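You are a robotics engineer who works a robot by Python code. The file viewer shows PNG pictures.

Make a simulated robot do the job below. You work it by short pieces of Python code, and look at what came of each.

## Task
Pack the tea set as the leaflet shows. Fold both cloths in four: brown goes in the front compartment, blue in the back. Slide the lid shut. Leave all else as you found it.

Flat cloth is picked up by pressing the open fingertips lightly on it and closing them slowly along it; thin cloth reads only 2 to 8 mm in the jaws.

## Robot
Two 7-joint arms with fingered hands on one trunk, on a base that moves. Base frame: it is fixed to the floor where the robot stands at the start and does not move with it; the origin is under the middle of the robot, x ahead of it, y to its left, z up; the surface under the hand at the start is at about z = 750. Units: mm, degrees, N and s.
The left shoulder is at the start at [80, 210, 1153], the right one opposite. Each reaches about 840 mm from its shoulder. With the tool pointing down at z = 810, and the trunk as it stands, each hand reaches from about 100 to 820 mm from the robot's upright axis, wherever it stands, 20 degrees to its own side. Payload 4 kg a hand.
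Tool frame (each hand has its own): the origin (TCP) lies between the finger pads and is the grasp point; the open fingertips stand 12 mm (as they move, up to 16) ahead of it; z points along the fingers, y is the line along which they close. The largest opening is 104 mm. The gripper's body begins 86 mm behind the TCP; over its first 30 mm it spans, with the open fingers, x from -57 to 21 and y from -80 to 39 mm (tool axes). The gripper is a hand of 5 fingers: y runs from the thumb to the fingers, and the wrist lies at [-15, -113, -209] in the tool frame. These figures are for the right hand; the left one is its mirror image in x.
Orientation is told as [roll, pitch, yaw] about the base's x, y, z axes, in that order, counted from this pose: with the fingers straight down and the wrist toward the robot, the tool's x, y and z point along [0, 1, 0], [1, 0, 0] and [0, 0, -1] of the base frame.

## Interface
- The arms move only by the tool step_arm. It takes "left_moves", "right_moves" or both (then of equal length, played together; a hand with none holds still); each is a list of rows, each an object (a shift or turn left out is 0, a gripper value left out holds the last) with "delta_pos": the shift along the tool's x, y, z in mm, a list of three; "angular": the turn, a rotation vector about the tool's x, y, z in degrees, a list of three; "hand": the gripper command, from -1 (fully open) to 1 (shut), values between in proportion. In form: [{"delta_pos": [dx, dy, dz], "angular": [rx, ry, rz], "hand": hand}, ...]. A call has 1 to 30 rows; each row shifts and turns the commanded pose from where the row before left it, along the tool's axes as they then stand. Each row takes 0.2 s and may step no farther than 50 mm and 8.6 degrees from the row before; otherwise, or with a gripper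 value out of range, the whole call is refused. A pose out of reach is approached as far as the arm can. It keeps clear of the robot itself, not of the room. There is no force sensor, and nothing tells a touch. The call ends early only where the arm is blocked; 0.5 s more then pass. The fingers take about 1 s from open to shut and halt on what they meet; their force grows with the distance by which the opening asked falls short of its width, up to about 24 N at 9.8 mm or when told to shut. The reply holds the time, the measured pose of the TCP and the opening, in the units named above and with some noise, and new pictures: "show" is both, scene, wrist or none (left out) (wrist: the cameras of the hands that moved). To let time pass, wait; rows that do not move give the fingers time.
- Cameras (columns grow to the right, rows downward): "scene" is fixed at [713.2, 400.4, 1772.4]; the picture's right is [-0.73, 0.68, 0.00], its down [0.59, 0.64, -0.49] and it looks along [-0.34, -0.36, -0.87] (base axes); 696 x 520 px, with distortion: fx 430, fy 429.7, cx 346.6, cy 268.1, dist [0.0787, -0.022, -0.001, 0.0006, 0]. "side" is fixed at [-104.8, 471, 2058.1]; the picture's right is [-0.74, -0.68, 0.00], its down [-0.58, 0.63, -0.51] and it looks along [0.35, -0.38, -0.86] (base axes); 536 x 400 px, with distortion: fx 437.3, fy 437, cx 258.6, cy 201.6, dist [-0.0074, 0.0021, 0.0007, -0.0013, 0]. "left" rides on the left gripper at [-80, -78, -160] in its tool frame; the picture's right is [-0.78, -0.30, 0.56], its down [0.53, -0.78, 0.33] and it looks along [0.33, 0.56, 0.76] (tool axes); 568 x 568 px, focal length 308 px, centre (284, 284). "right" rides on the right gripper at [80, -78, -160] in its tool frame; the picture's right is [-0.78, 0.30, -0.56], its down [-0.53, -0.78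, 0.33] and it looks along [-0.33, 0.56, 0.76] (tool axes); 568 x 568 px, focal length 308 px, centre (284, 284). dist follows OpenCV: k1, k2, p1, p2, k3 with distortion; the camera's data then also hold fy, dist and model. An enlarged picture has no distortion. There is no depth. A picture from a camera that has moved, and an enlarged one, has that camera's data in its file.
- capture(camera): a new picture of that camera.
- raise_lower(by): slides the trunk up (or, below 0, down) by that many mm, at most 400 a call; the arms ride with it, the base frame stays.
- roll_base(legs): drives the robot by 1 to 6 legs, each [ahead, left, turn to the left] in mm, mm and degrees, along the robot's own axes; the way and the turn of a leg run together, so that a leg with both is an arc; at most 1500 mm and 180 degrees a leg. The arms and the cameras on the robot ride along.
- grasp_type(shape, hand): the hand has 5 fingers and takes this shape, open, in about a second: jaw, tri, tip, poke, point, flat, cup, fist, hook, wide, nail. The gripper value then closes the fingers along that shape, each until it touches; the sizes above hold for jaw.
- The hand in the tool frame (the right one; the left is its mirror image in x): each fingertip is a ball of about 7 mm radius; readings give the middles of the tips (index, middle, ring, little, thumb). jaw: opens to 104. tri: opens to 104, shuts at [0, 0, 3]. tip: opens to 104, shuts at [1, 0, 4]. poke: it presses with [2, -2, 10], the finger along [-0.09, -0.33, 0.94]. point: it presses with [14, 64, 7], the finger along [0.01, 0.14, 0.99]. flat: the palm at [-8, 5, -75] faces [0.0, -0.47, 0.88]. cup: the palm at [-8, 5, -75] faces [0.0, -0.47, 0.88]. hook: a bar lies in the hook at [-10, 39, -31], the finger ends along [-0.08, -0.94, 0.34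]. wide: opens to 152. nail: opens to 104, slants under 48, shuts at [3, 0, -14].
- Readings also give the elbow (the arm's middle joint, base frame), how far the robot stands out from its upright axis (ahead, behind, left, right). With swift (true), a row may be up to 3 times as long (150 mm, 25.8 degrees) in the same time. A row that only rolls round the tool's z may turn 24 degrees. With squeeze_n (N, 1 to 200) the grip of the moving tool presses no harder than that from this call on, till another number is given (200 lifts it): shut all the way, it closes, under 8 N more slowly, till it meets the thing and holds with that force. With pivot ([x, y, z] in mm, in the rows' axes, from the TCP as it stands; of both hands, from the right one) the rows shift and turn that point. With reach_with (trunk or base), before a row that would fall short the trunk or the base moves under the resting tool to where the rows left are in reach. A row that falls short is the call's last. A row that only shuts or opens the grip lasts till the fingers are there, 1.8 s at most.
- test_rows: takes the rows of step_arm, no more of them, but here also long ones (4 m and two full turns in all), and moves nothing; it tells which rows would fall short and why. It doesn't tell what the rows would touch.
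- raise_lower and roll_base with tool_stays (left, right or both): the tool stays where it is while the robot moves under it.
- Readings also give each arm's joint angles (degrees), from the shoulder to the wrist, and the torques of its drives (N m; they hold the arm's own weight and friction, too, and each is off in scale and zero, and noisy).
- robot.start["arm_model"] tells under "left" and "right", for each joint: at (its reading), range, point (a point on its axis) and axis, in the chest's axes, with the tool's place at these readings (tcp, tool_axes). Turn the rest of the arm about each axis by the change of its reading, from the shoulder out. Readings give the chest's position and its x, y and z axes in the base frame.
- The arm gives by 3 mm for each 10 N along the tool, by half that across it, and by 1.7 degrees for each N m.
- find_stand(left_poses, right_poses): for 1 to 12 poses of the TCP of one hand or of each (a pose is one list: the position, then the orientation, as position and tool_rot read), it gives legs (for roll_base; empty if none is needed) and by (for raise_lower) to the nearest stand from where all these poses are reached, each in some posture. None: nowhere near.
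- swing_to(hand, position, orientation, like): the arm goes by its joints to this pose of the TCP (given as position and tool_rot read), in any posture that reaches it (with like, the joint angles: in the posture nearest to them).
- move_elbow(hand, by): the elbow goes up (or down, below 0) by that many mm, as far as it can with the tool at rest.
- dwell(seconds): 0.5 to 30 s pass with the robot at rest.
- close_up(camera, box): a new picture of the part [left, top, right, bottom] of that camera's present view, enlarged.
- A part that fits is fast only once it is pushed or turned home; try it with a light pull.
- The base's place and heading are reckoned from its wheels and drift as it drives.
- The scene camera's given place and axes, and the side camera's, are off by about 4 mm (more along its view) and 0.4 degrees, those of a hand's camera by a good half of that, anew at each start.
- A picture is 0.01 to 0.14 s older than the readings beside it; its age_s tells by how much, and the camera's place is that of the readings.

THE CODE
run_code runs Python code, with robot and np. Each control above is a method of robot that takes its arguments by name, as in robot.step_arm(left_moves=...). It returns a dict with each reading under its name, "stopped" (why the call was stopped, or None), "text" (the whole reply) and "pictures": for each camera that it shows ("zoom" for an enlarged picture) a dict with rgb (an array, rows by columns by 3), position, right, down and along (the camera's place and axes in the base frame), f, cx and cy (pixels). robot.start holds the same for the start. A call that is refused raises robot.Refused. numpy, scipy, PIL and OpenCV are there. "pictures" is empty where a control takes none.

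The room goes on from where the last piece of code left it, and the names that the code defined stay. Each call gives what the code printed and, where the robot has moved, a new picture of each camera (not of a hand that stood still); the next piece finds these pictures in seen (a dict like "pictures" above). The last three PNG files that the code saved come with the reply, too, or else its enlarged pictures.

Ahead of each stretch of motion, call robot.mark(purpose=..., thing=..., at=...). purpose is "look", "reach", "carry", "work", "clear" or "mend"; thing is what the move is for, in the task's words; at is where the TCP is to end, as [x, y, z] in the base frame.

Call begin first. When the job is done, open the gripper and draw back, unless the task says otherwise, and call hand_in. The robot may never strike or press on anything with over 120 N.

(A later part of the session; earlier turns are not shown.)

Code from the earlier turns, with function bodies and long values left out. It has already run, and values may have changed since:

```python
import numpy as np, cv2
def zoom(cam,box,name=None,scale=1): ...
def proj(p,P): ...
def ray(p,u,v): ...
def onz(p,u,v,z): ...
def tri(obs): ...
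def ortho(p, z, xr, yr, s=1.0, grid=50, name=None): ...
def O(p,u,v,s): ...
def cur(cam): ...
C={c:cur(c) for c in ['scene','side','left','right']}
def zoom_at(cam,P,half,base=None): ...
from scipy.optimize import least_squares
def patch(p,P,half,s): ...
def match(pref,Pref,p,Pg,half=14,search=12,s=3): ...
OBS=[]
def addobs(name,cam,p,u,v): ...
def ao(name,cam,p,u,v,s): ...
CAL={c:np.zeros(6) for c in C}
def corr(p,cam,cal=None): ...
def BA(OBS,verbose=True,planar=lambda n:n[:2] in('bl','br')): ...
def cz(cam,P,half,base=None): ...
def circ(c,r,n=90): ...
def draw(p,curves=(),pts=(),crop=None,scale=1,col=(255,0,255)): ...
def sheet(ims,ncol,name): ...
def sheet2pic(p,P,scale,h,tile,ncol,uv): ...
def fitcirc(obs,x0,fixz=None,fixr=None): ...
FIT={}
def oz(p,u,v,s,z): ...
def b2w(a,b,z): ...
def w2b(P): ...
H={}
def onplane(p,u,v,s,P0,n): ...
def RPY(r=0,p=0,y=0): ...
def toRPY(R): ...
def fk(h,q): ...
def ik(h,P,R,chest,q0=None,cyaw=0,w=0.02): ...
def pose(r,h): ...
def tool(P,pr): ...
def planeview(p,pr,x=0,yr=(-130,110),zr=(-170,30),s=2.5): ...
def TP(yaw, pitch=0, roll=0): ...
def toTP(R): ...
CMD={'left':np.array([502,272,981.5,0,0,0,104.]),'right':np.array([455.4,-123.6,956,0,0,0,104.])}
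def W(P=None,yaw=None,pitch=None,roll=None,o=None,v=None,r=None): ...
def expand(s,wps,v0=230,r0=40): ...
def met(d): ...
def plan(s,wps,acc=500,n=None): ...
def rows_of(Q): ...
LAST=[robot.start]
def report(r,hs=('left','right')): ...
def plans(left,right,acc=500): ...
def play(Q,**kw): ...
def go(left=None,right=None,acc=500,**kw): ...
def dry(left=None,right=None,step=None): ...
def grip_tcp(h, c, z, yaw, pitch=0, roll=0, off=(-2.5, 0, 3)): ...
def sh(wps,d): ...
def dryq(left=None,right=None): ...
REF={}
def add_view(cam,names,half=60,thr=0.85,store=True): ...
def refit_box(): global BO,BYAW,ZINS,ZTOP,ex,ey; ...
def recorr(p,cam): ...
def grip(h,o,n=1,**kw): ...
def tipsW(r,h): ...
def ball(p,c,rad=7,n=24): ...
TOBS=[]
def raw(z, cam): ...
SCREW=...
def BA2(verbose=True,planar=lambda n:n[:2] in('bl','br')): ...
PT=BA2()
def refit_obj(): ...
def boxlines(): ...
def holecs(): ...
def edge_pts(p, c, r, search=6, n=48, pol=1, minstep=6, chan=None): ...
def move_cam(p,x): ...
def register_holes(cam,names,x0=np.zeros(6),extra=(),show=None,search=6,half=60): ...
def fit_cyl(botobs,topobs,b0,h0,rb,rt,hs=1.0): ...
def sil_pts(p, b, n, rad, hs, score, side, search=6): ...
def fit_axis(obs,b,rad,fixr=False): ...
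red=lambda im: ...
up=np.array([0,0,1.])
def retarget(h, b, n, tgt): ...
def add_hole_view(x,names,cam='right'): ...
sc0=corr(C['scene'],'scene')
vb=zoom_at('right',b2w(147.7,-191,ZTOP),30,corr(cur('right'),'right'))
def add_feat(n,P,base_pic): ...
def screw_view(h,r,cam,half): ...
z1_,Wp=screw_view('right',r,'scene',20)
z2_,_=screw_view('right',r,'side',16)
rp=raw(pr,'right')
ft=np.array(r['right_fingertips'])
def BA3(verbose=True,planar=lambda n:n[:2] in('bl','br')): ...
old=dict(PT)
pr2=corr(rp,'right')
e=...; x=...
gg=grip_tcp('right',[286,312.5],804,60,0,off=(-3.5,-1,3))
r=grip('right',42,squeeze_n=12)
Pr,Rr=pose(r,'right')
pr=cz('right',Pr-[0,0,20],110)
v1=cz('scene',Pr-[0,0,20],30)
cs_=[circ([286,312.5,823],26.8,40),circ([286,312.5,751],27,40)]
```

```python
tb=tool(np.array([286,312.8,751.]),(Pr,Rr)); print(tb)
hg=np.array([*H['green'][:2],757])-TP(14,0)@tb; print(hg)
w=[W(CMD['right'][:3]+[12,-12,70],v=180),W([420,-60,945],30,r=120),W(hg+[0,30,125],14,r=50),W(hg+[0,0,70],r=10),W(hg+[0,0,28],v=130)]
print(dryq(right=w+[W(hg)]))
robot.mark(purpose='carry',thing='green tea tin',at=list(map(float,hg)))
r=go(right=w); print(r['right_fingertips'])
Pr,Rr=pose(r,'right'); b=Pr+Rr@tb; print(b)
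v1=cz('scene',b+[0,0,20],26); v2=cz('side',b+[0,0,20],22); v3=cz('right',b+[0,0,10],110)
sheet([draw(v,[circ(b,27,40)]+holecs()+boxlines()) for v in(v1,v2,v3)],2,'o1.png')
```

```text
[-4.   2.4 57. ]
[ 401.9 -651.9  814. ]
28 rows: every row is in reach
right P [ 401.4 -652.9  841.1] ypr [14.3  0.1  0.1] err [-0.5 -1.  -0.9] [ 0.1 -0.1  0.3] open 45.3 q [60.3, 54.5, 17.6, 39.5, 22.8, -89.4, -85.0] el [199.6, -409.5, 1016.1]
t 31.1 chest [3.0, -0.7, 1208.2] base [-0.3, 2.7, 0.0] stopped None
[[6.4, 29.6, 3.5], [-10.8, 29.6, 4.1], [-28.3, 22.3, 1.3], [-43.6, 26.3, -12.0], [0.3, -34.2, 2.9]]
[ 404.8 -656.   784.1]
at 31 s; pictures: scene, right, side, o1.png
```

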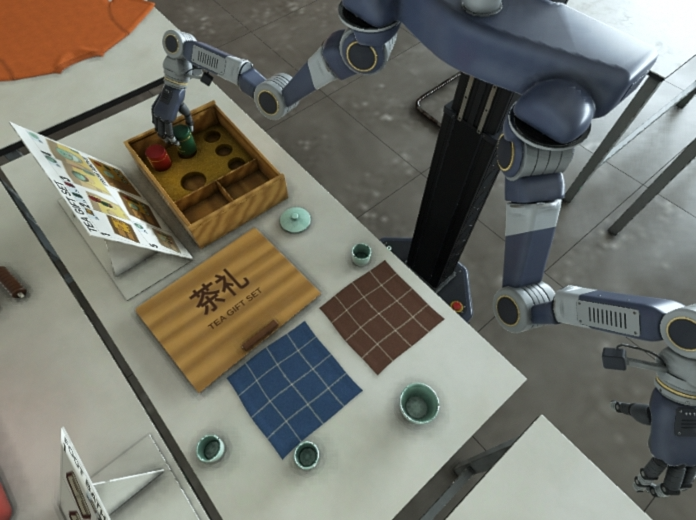

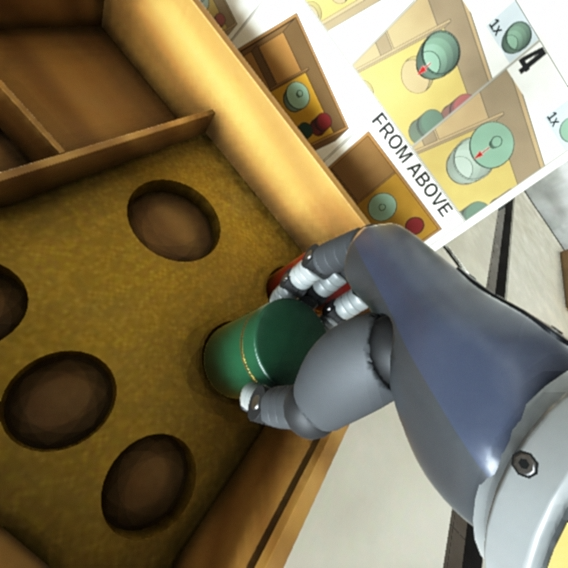

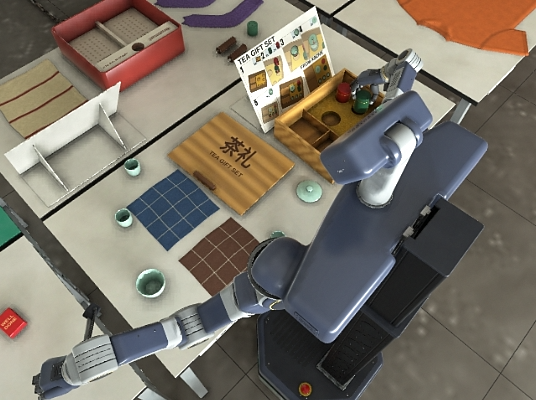

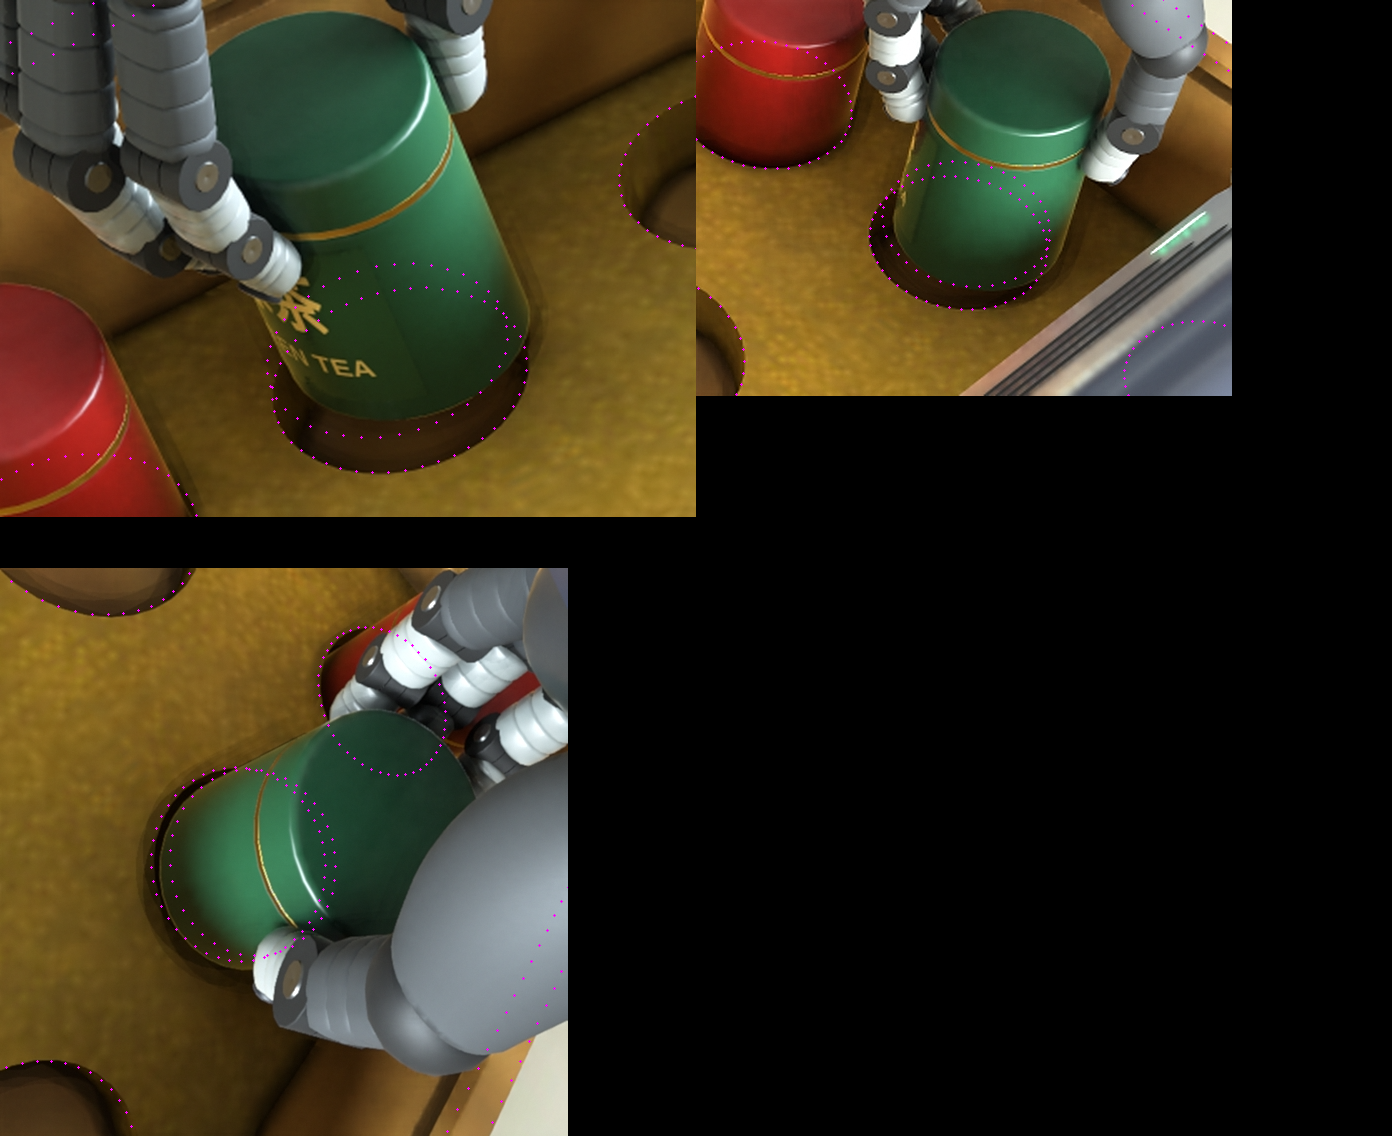

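```python
print(CMD['right'], LAST[0]['t'])
grn=lambda im:(im[...,1]-im[...,0])/(im[...,0]+im[...,1]+10)
b0=b+[-5,0,0]
obs=[]
for p,side,hs in[(v1,1,range(6,44,3)),(v1,-1,range(6,30,3)),(v2,1,range(6,40,3)),(v2,-1,range(6,40,3))]: obs+=sil_pts(p,b0,up,27,hs,grn,side,6)
xa=fit_axis(obs,b0,27)
bo=[(v1,*uv) for uv in[(529,320),(510,375),(460,408),(390,420),(320,405)]]+[(v2,u-696,v) for u,v in[(893,230),(915,272),(975,291),(1030,283),(1058,255)]]+[(v3,u,v-568) for u,v in[(160,870),(175,810),(180,935),(245,969)]]
x,e=fitcirc(bo,[*b0,27],fixr=27); print('bottom',x,e, 'hole',H['green'])
ims=[]
for p in(v1,v2,v3):
    im=draw(p,[circ(x[:3],27,40)])
    for q,u,v in obs:
        if q is p: cv2.circle(im,(int(u),int(v)),2,(0,255,255),-1)
    ims.append(im)
sheet(ims,2,'o1.png')
```

```text
[ 401.9 -651.9  842.    14.     0.     0.    42. ] 31.1
axis at z 784.1 [ 399.7 -654.3] tilt [-0.1 -0.6] r 27.59 med res 0.07 45
bottom [ 399.6 -654.4  786.    27. ] 1.4337153640176687 hole [ 405.2 -655.1  775.8   28.7]
at 31 s; pictures: o1.png
```

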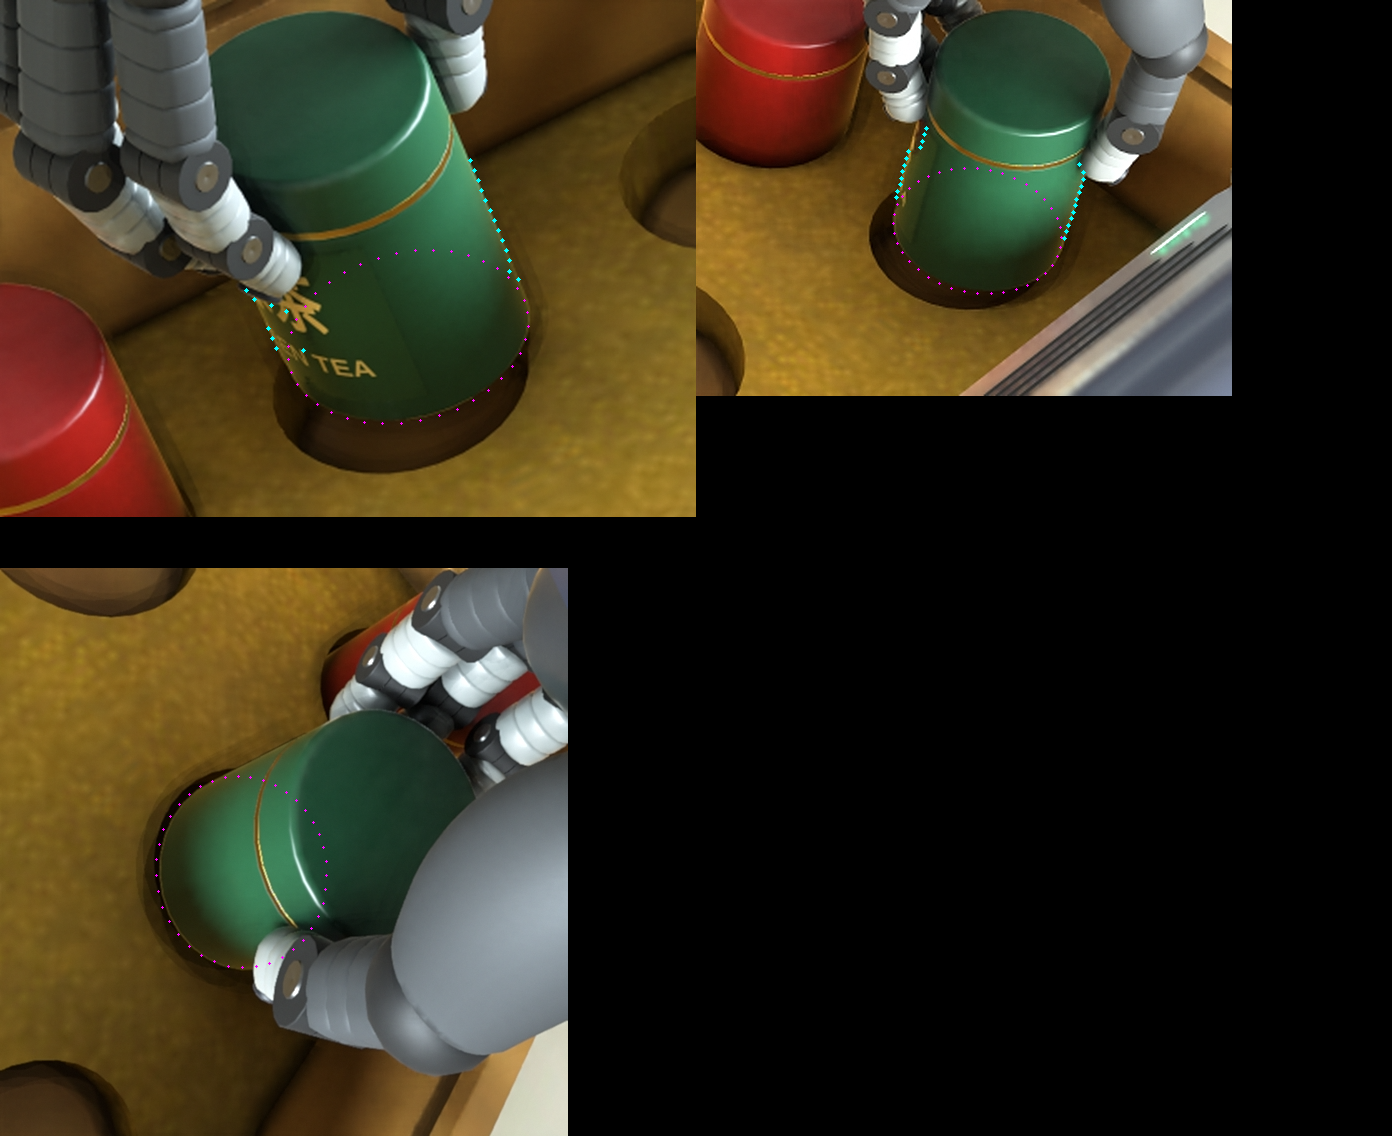

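```python
P=CMD['right'][:3]+[5.4,-0.6,0]
r=go(right=[W(P+[0,0,-4],v=40,r=3),W(P+[0,0,-15],v=40)]); print(r['right_joint torques'],r['right_fingertips'])
e=pose(r,'right')[0]-CMD['right'][:3]
if e[2]<2:
    r=go(right=[W(P+[0,0,-27.5],v=40)]); print(r['right_joint torques'],r['right_fingertips'])
b=np.array([*H['green'][:2],757])
v1=cz('scene',b+[0,0,40],26); v2=cz('side',b+[0,0,40],22)
sheet([draw(v,[circ(b+[0,0,72],26.8,40)]+holecs()) for v in(v1,v2)],2,'o1.png')
```

```text
right P [ 406.7 -652.5  826.4] ypr [13.9 -0.   0.1] err [-0.6 -0.  -0.6] [ 0.1  0.  -0.1] open 45.4 q [60.1, 54.8, 17.6, 36.1, 22.7, -86.2, -85.5] el [203.6, -406.4, 1020.8]
t 32.1 chest [3.0, -0.7, 1208.2] base [-0.3, 2.7, 0.0] stopped None
[0.34, 17.83, 0.14, 5.5, 1.06, 0.08, 0.09] [[5.9, 29.0, 3.7], [-13.0, 30.3, 4.0], [-28.3, 22.3, 1.3], [-43.6, 26.3, -12.0], [0.3, -34.2, 2.9]]
right P [ 406.8 -651.   814.5] ypr [13.9 -0.   0.1] err [-0.5  1.5  0. ] [ 0.1  0.  -0.1] open 45.9 q [60.2, 54.2, 17.6, 34.9, 22.8, -84.8, -86.4] el [201.7, -408.0, 1018.3]
t 32.8 chest [3.1, -0.7, 1208.2] base [-0.3, 2.7, 0.0] stopped None
[0.76, 17.85, 0.09, 5.52, 1.15, 0.07, -0.01] [[7.0, 30.2, 3.8], [-13.0, 30.3, 4.0], [-28.3, 22.3, 1.3], [-43.6, 26.3, -12.0], [1.6, -32.7, 3.2]]
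at 33 s; pictures: scene, right, side, o1.png
```

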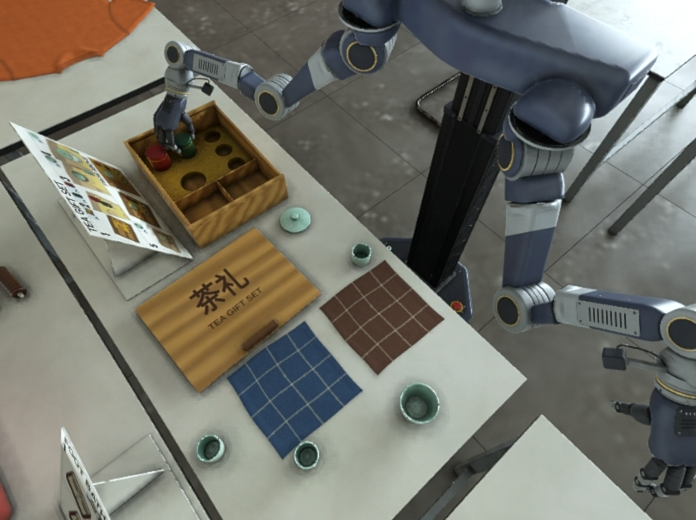

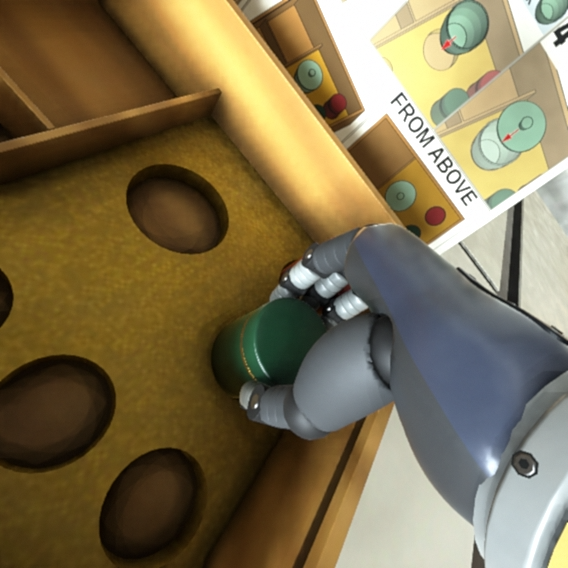

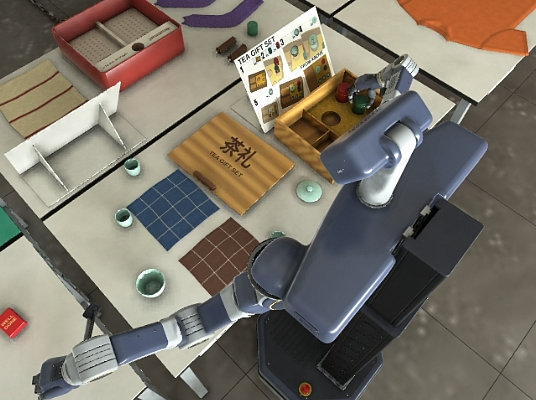

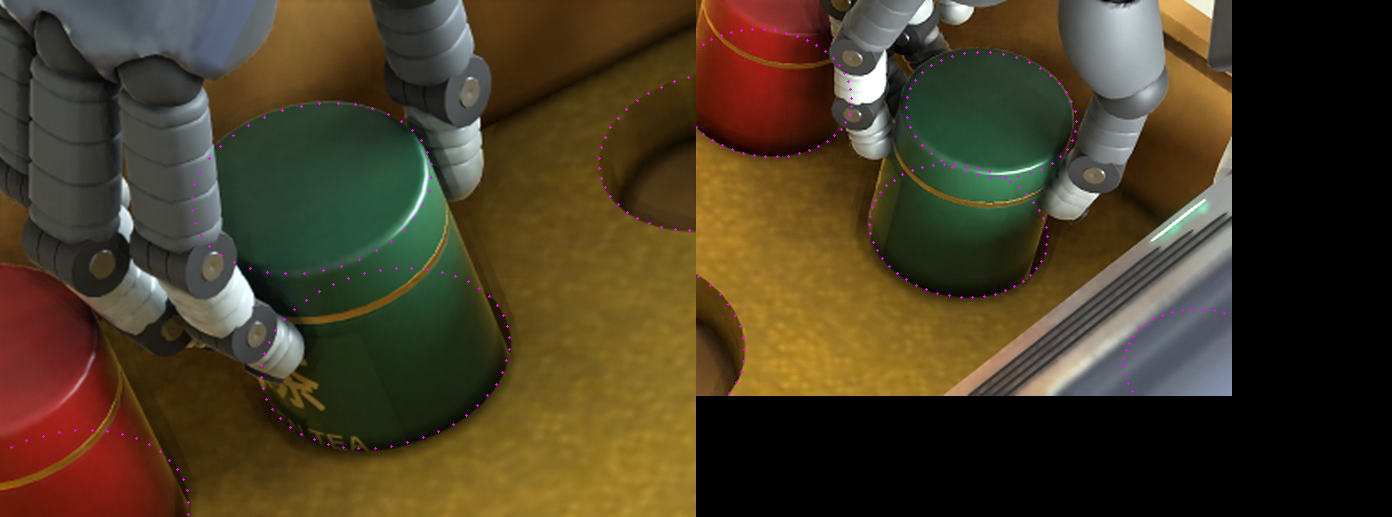

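```python
gb=grip_tcp('right',FIT['bowl'],795,50,0,off=(-3,-0.5,3)); print(gb)
P=CMD['right'][:3].copy()
wb=[W(P+[0,0,65],v=150,r=25),W([410,-560,925],14,r=80),W([440,100,915],35,o=100,r=120),W(gb+[0,-5,90],50,o=104,r=30),W(gb+[0,0,35],v=150)]
print(dryq(right=wb+[W(gb)]))
```

```text
[446.  355.4 798. ]
28 rows: every row is in reach
at 33 s; pictures: scene, side
```

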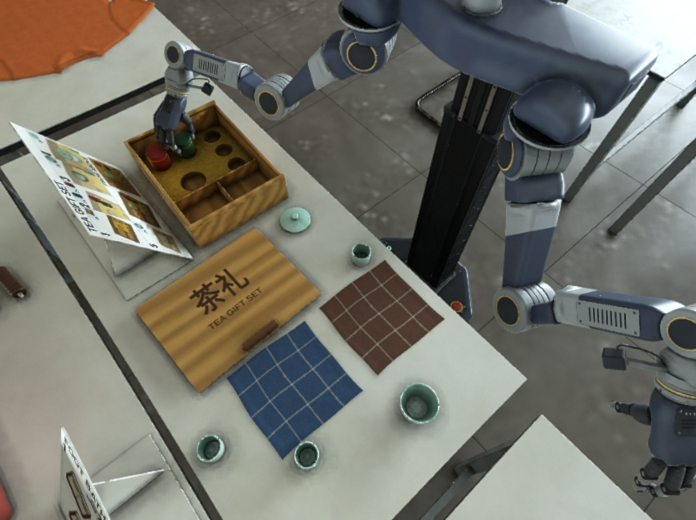

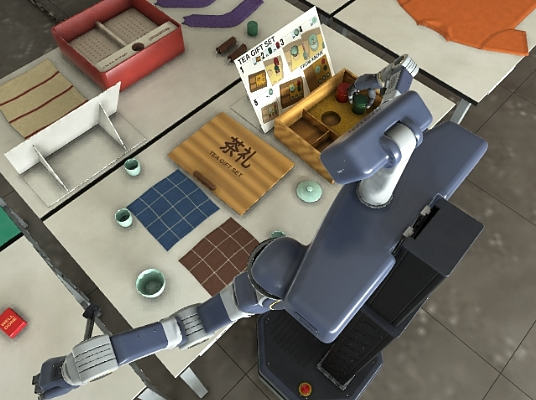

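```python
robot.mark(purpose='clear',thing='green tea tin',at=list(map(float,P+[0,0,65])))
r=grip('right',63)
robot.mark(purpose='reach',thing='bowl',at=list(map(float,gb)))
r=go(right=wb); print(r['right_fingertips'])
Pr,Rr=pose(r,'right')
pr=cz('right',Pr-[0,0,35],140); c=FIT['bowl']
v1=cz('scene',b2w(30,-80,800),60)
sheet([draw(pr,[circ(c[:3],c[3],60),circ([*c[:2],751],29,40)]),draw(v1,holecs()+boxlines())],2,'o1.png')
```

```text
right P [ 406.  -652.7  815. ] ypr [13.9 -0.   0. ] err [-1.3 -0.2  0.5] [ 0.   0.  -0.1] open 63.2 q [60.3, 54.3, 17.6, 34.8, 22.8, -84.6, -86.6] el [198.3, -412.3, 1018.0]
t 34.1 chest [2.8, -0.5, 1208.2] base [-0.3, 2.7, 0.0] stopped None
right [[6.2, 37.8, 3.9], [-10.8, 38.1, 3.9], [-28.0, 39.0, -0.5], [-42.7, 39.6, -12.5], [0.5, -40.0, 3.4]]
right P [446.  353.  831.6] ypr [49.9 -0.4 -0.1] err [-0.  -2.4 -1.4] [-0.4  0.2 -0.1] open 101.3 q [-52.5, 62.5, -21.5, 23.4, 10.2, -48.5, 14.8] el [242.4, -11.9, 1051.3]
t 40.8 chest [2.6, 2.3, 1208.0] base [-0.3, 2.7, 0.0] stopped None
[[6.0, 58.7, 3.3], [-10.9, 59.2, 4.4], [-28.4, 59.8, 0.3], [-42.5, 55.0, -18.7], [0.0, -59.1, 1.9]]
at 41 s; pictures: scene, right, side, o1.png
```

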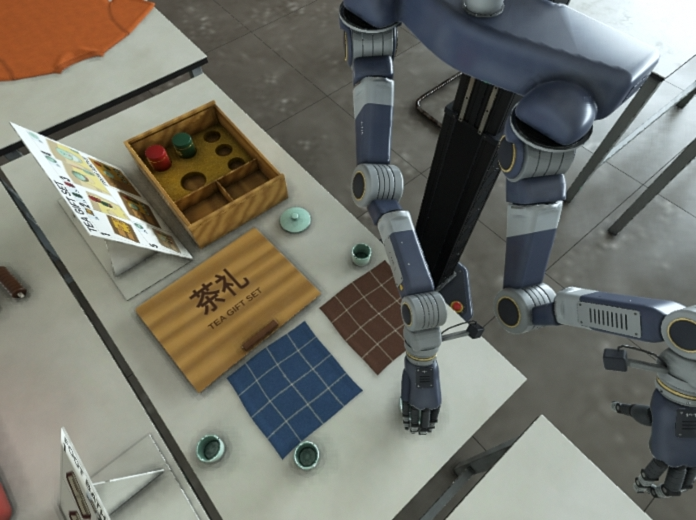

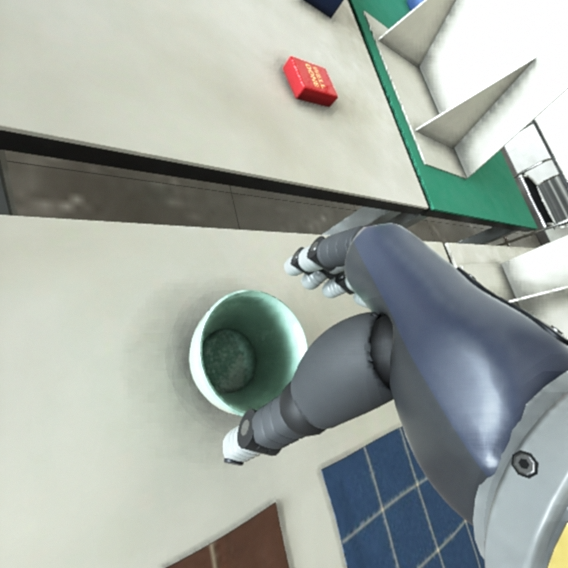

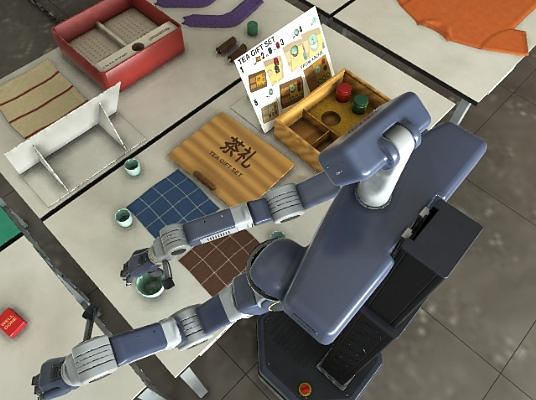

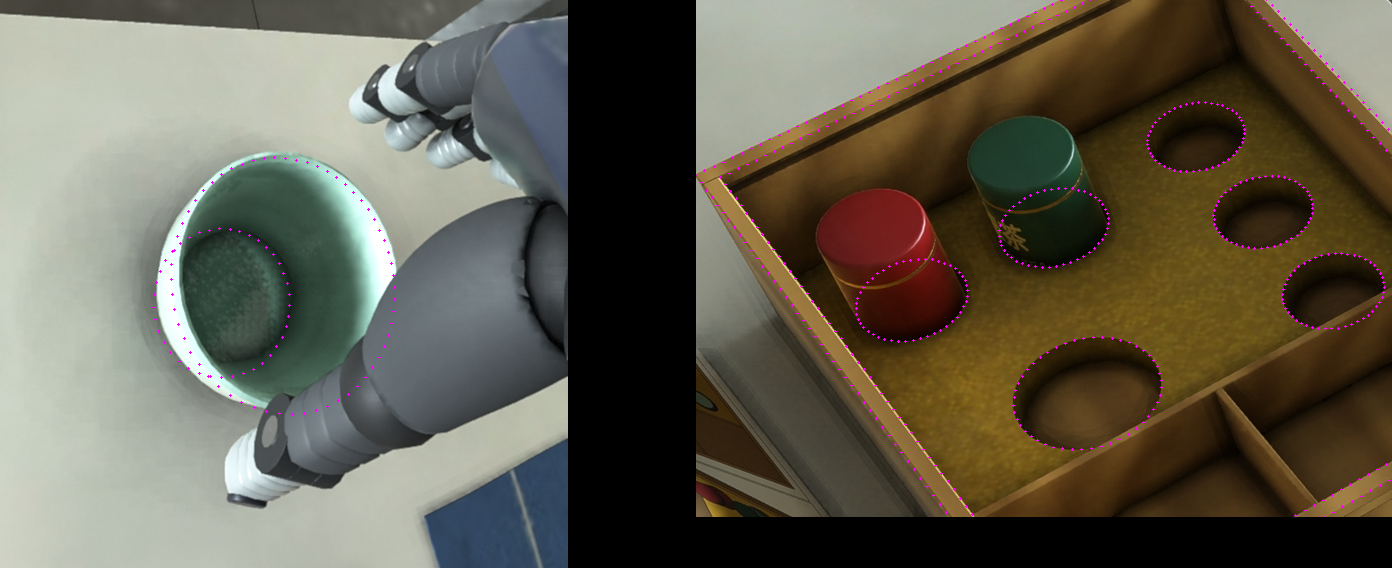

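```python
r=go(right=[W(gb+[0.8,3,1.5],v=100)])
r=grip('right',68,squeeze_n=12)
Pr,Rr=pose(r,'right')
pr=cz('right',Pr-[0,0,15],140); v2=cz('side',Pr-[0,0,10],28); v1=cz('scene',Pr-[0,0,10],36)
cs_=[circ(c[:3],c[3],60),circ([*c[:2],751],29,40)]
sheet([draw(pr,cs_),draw(v1,cs_),draw(v2,cs_)],2,'o1.png')
```

```text
right P [448.  359.1 798.9] ypr [49.9 -0.2  0. ] err [ 1.2  0.7 -0.6] [-0.2  0.1 -0.1] open 101.3 q [-55.2, 65.8, -20.8, 10.3, 11.0, -39.1, 13.9] el [237.2, 4.2, 1067.4]
t 41.8 chest [2.5, 2.6, 1208.0] base [-0.3, 2.7, 0.0] stopped None
right P [447.  359.1 798.6] ypr [49.9 -0.3 -0.2] err [ 0.2  0.7 -0.9] [-0.4  0.  -0.1] open 81.5 q [-55.0, 65.3, -20.9, 11.3, 10.8, -39.7, 14.1] el [238.6, 2.2, 1063.5]
t 43.7 chest [2.7, 2.6, 1208.0] base [-0.3, 2.7, 0.0] stopped None
right [[5.3, 44.6, 4.3], [-10.9, 46.1, 3.4], [-28.0, 42.3, 0.2], [-42.3, 42.9, -12.9], [0.2, -46.8, 3.5]]
at 44 s; pictures: scene, right, side, o1.png
```

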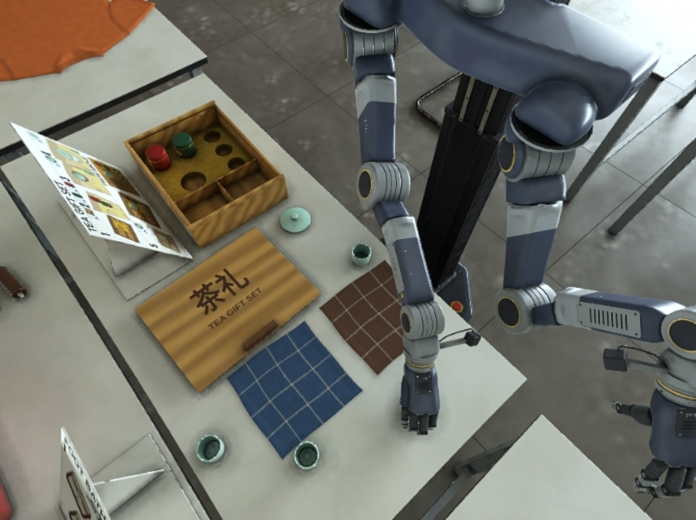

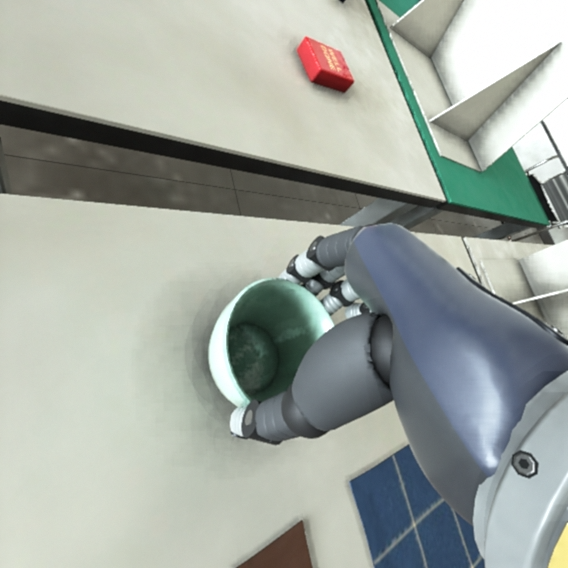

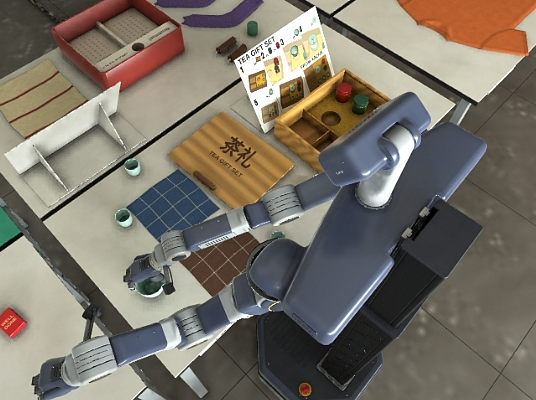

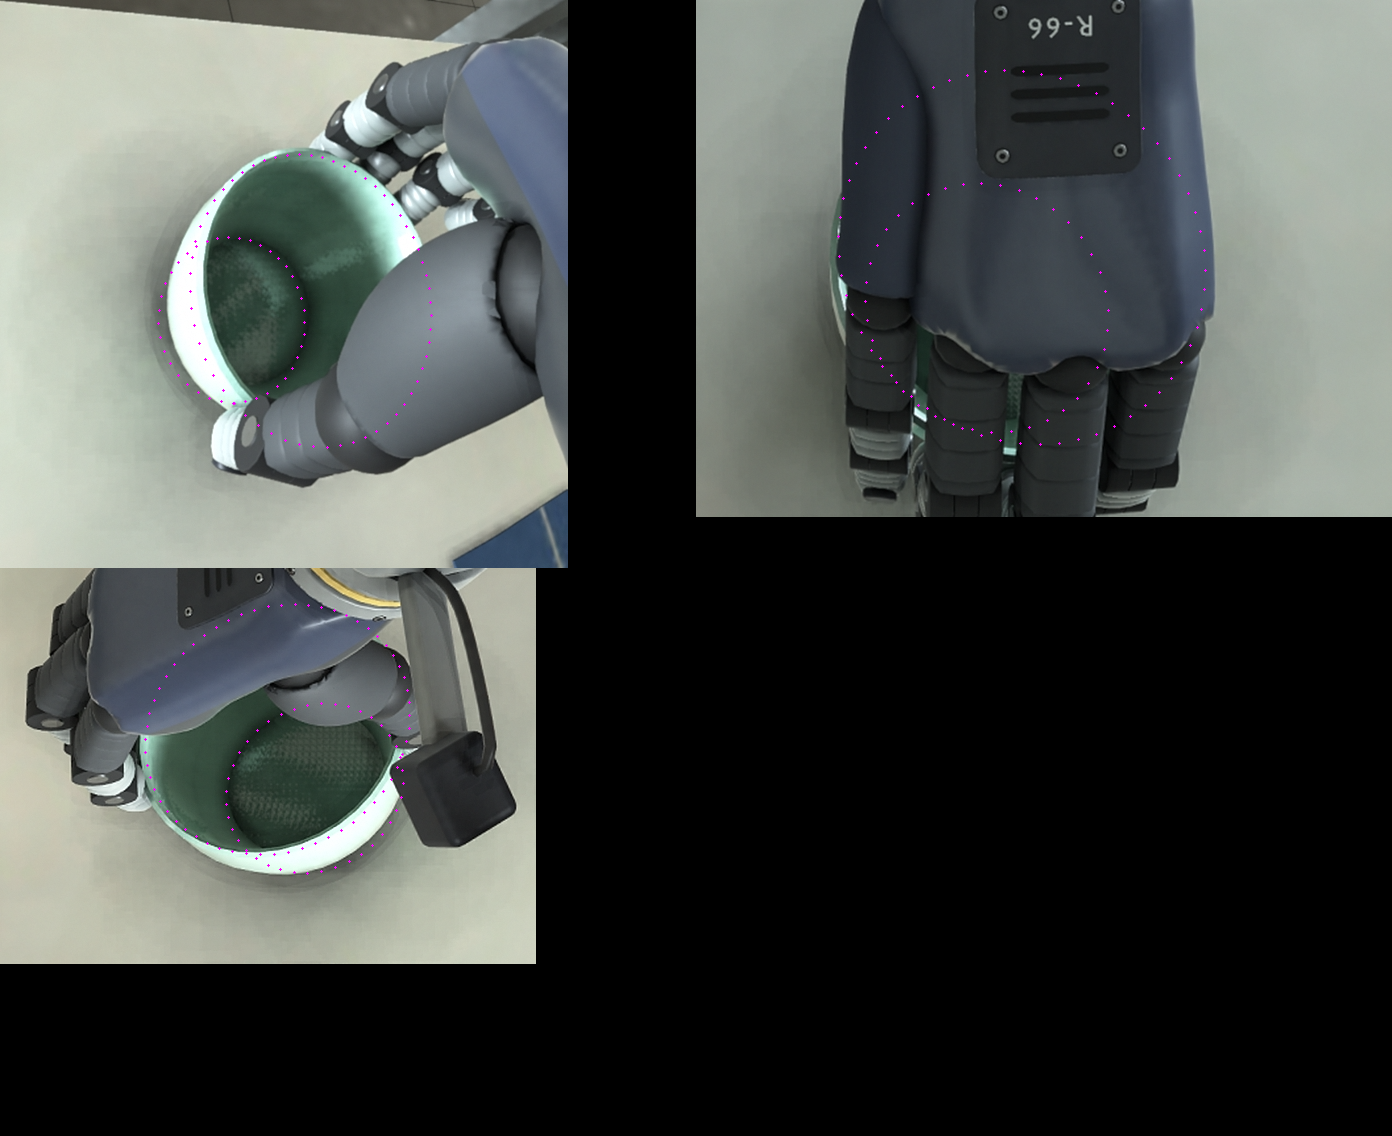

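```python
tb=np.array([-4.2,-1,47.6])
hb=np.array([*H['bowl'][:2],757])-TP(-6,0)@tb; print(hb)
w=[W(CMD['right'][:3]+[-3,-8,60],v=160),W([440,0,925],22,r=120),W(hb+[0,25,122],-6,r=50),W(hb+[0,0,65],r=10),W(hb+[0,0,27],v=130)]
print(dryq(right=w+[W(hb)]))
robot.mark(purpose='carry',thing='bowl',at=list(map(float,hb)))
r=go(right=w); print(r['right_fingertips'])
Pr,Rr=pose(r,'right'); b=Pr+Rr@tb; print(b)
v1=cz('scene',b+[0,0,25],30); v2=cz('side',b+[0,0,25],25); v3=cz('right',b+[0,0,30],130)
sheet([draw(v,[circ(b+[0,0,56],41.7,60),circ(b,29,30)]+holecs()) for v in(v1,v2,v3)],2,'o1.png')
```

```text
[ 457.  -540.6  804.6]
26 rows: every row is in reach
right P [ 457.2 -542.4  831.1] ypr [-5.9 -0.1 -0. ] err [ 0.2 -1.8 -0.5] [0.  0.1 0.1] open 81.4 q [39.8, 33.1, 19.4, 73.5, 18.3, -81.7, -51.4] el [198.5, -299.6, 943.3]
t 49.8 chest [1.8, 0.6, 1208.7] base [-0.3, 2.7, 0.0] stopped None
[[5.3, 43.6, 4.2], [-10.9, 46.1, 3.4], [-27.6, 42.0, -0.1], [-42.3, 42.9, -12.9], [1.3, -46.0, 4.1]]
[ 455.7 -546.5  783.5]
at 50 s; pictures: scene, right, side, o1.png
```

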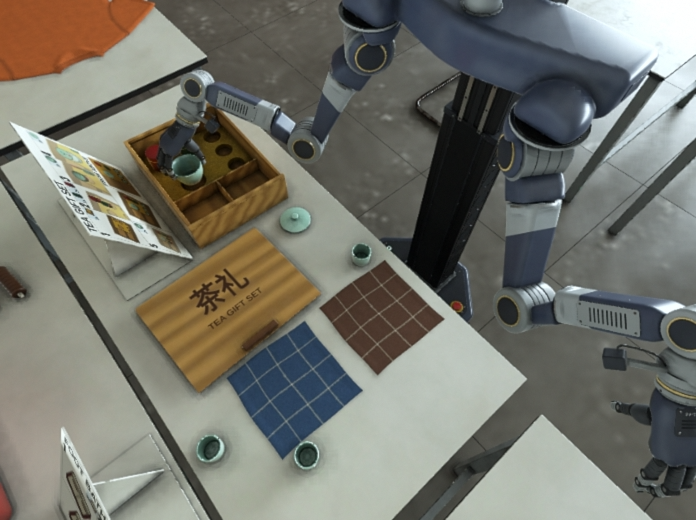

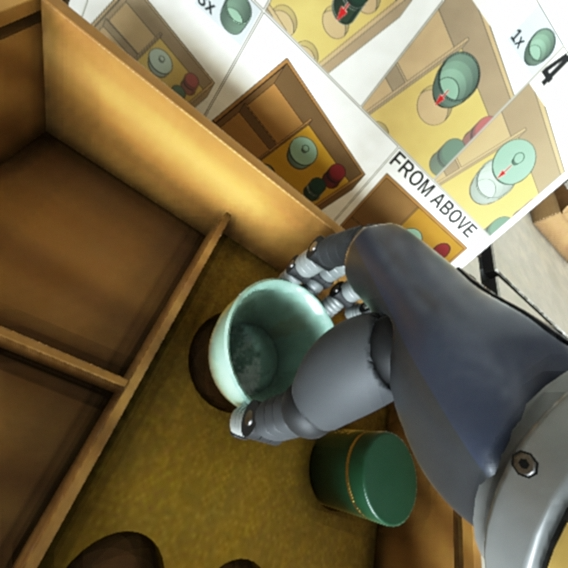

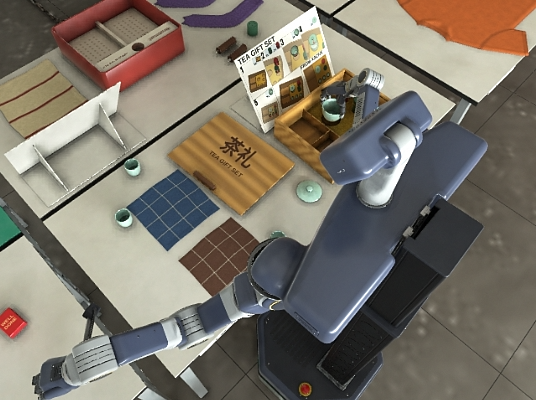

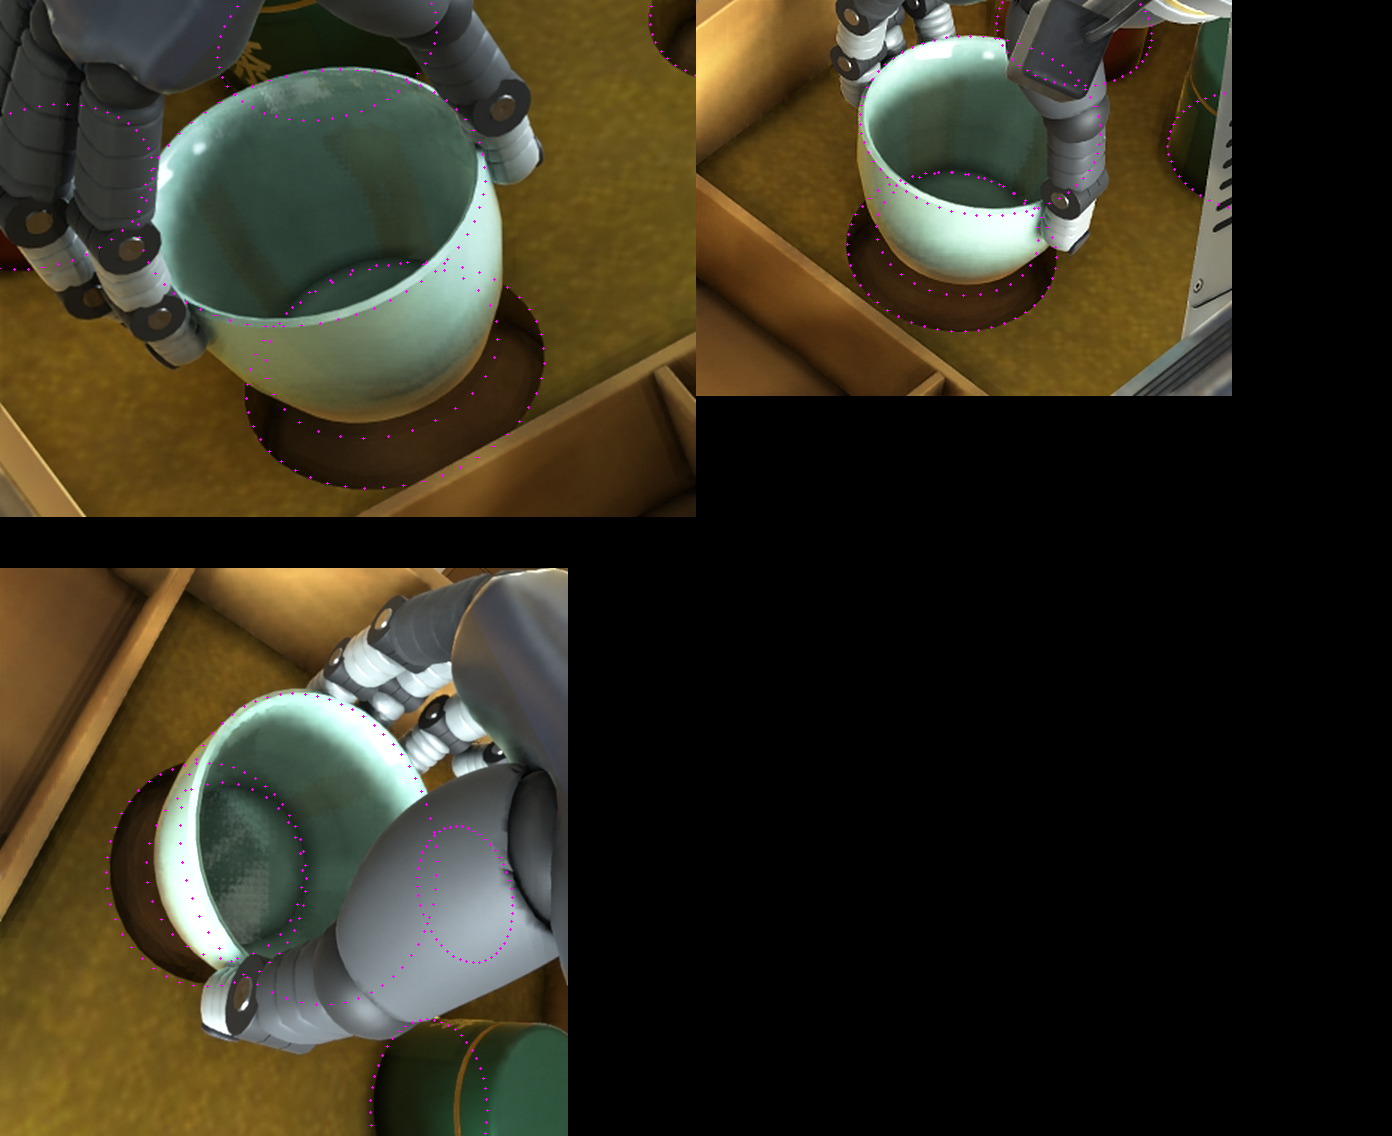

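```python
P=CMD['right'][:3]+[-0.2,1.3,0]
r=go(right=[W(P+[0,0,-26],v=45)]); print(r['right_joint torques'],r['right_fingertips'])
b=np.array([*H['bowl'][:2],757])
v1=cz('scene',b+[0,0,35],30); v2=cz('side',b+[0,0,35],25)
c=FIT['blid']; k1=cz('scene',c[:3]+[0,0,8],22); k2=cz('side',c[:3]+[0,0,8],17)
sheet([draw(v,[circ(b+[0,0,56],41.7,60)]+holecs()) for v in(v1,v2)]+[draw(k,[circ(c[:3],c[3],60)]) for k in(k1,k2)],2,'o1.png')
```

```text
right P [ 457.2 -539.3  805.3] ypr [-5.9 -0.   0. ] err [ 0.4  0.  -0.3] [0.  0.  0.1] open 82.4 q [39.5, 31.1, 19.6, 71.0, 19.2, -77.5, -53.0] el [189.2, -293.1, 941.1]
t 51.2 chest [1.7, 0.9, 1208.7] base [-0.3, 2.7, 0.0] stopped None
[1.13, 12.54, -0.41, 5.61, 0.61, 0.41, 0.0] [[5.3, 43.6, 4.2], [-10.9, 46.1, 3.4], [-27.4, 40.8, -0.3], [-42.3, 42.9, -12.9], [1.3, -46.0, 4.1]]
at 51 s; pictures: scene, right, side, o1.png
```

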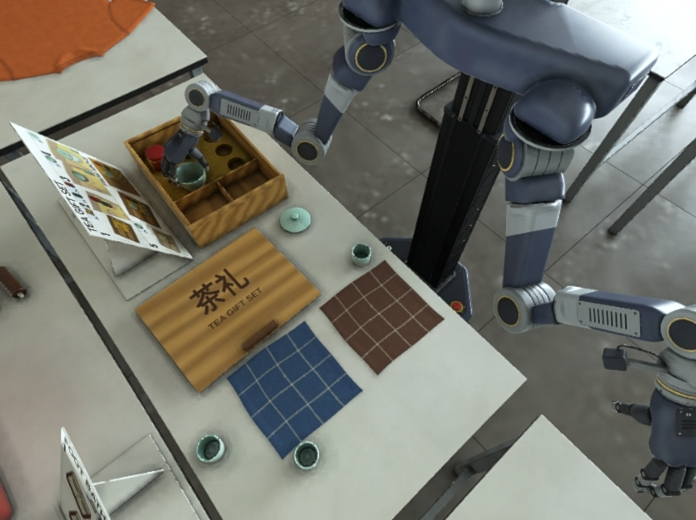

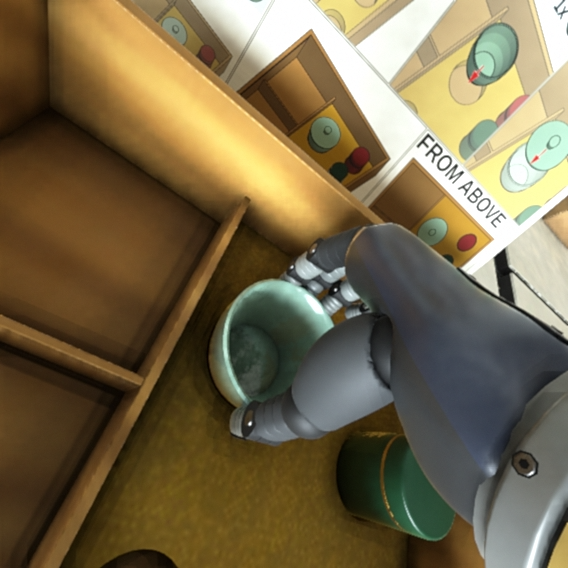

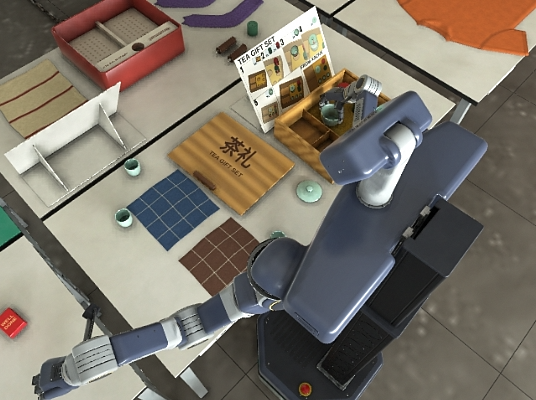

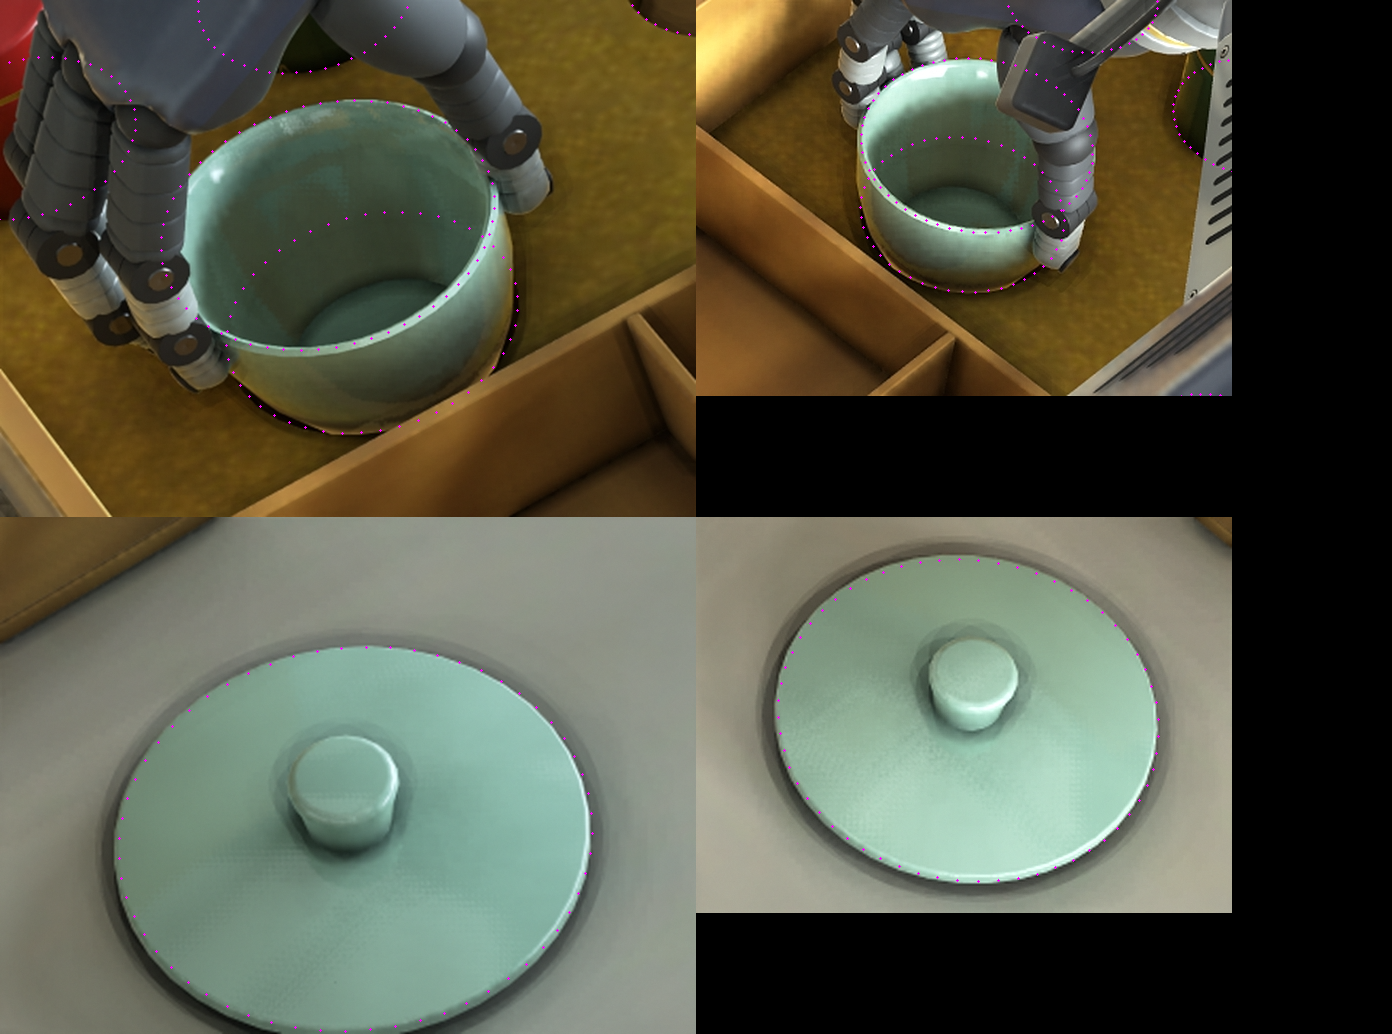

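```python
kn,e=fitcirc([(k1,u,v-517) for u,v in[(290,782),(398,776),(346,735),(343,821)]]+[(k2,u-696,v-517) for u,v in[(929,676),(1018,678),(973,639),(974,709)]],[314.6,-243,780,10]); print('knob top',kn,e)
kb,e=fitcirc([(k1,u,v-517) for u,v in[(306,822),(350,851),(391,822)]]+[(k2,u-696,v-517) for u,v in[(938,706),(971,730),(1003,708)]],[314.6,-243,768,8]); print('knob foot',kb,e)
rim,e=fitcirc([(k1,u,v-517) for u,v in[(114,850),(591,835),(360,646),(180,715),(530,700)]]+[(k2,u-696,v-517) for u,v in[(775,712),(1158,725),(960,555),(975,883)]],[314.6,-243,759,43]); print('rim',rim,e)
gl=grip_tcp('right',kn,kn[2]-5,-10,0,off=(-2,0,3.5)); print(gl)
P=CMD['right'][:3].copy()
wl=[W(P+[0,0,75],v=150,r=25),W([400,-440,905],-8,o=70,r=60),W([335,-285,900],-10,o=50,r=50),W(gl+[0,0,60],o=44,r=15),W(gl+[0,0,22],v=150)]
print(dryq(right=wl+[W(gl)]))
```

```text
knob top [ 315.1 -242.9  776.9    9.8] 0.37328693185432726
knob foot [ 315.1 -243.7  764.2    7.8] 0.24586321427755742
rim [ 315.1 -243.2  758.4   44.2] 0.32062502184945174
[ 315.5 -240.9  775.4]
14 rows: every row is in reach
at 51 s; pictures: scene, side
```

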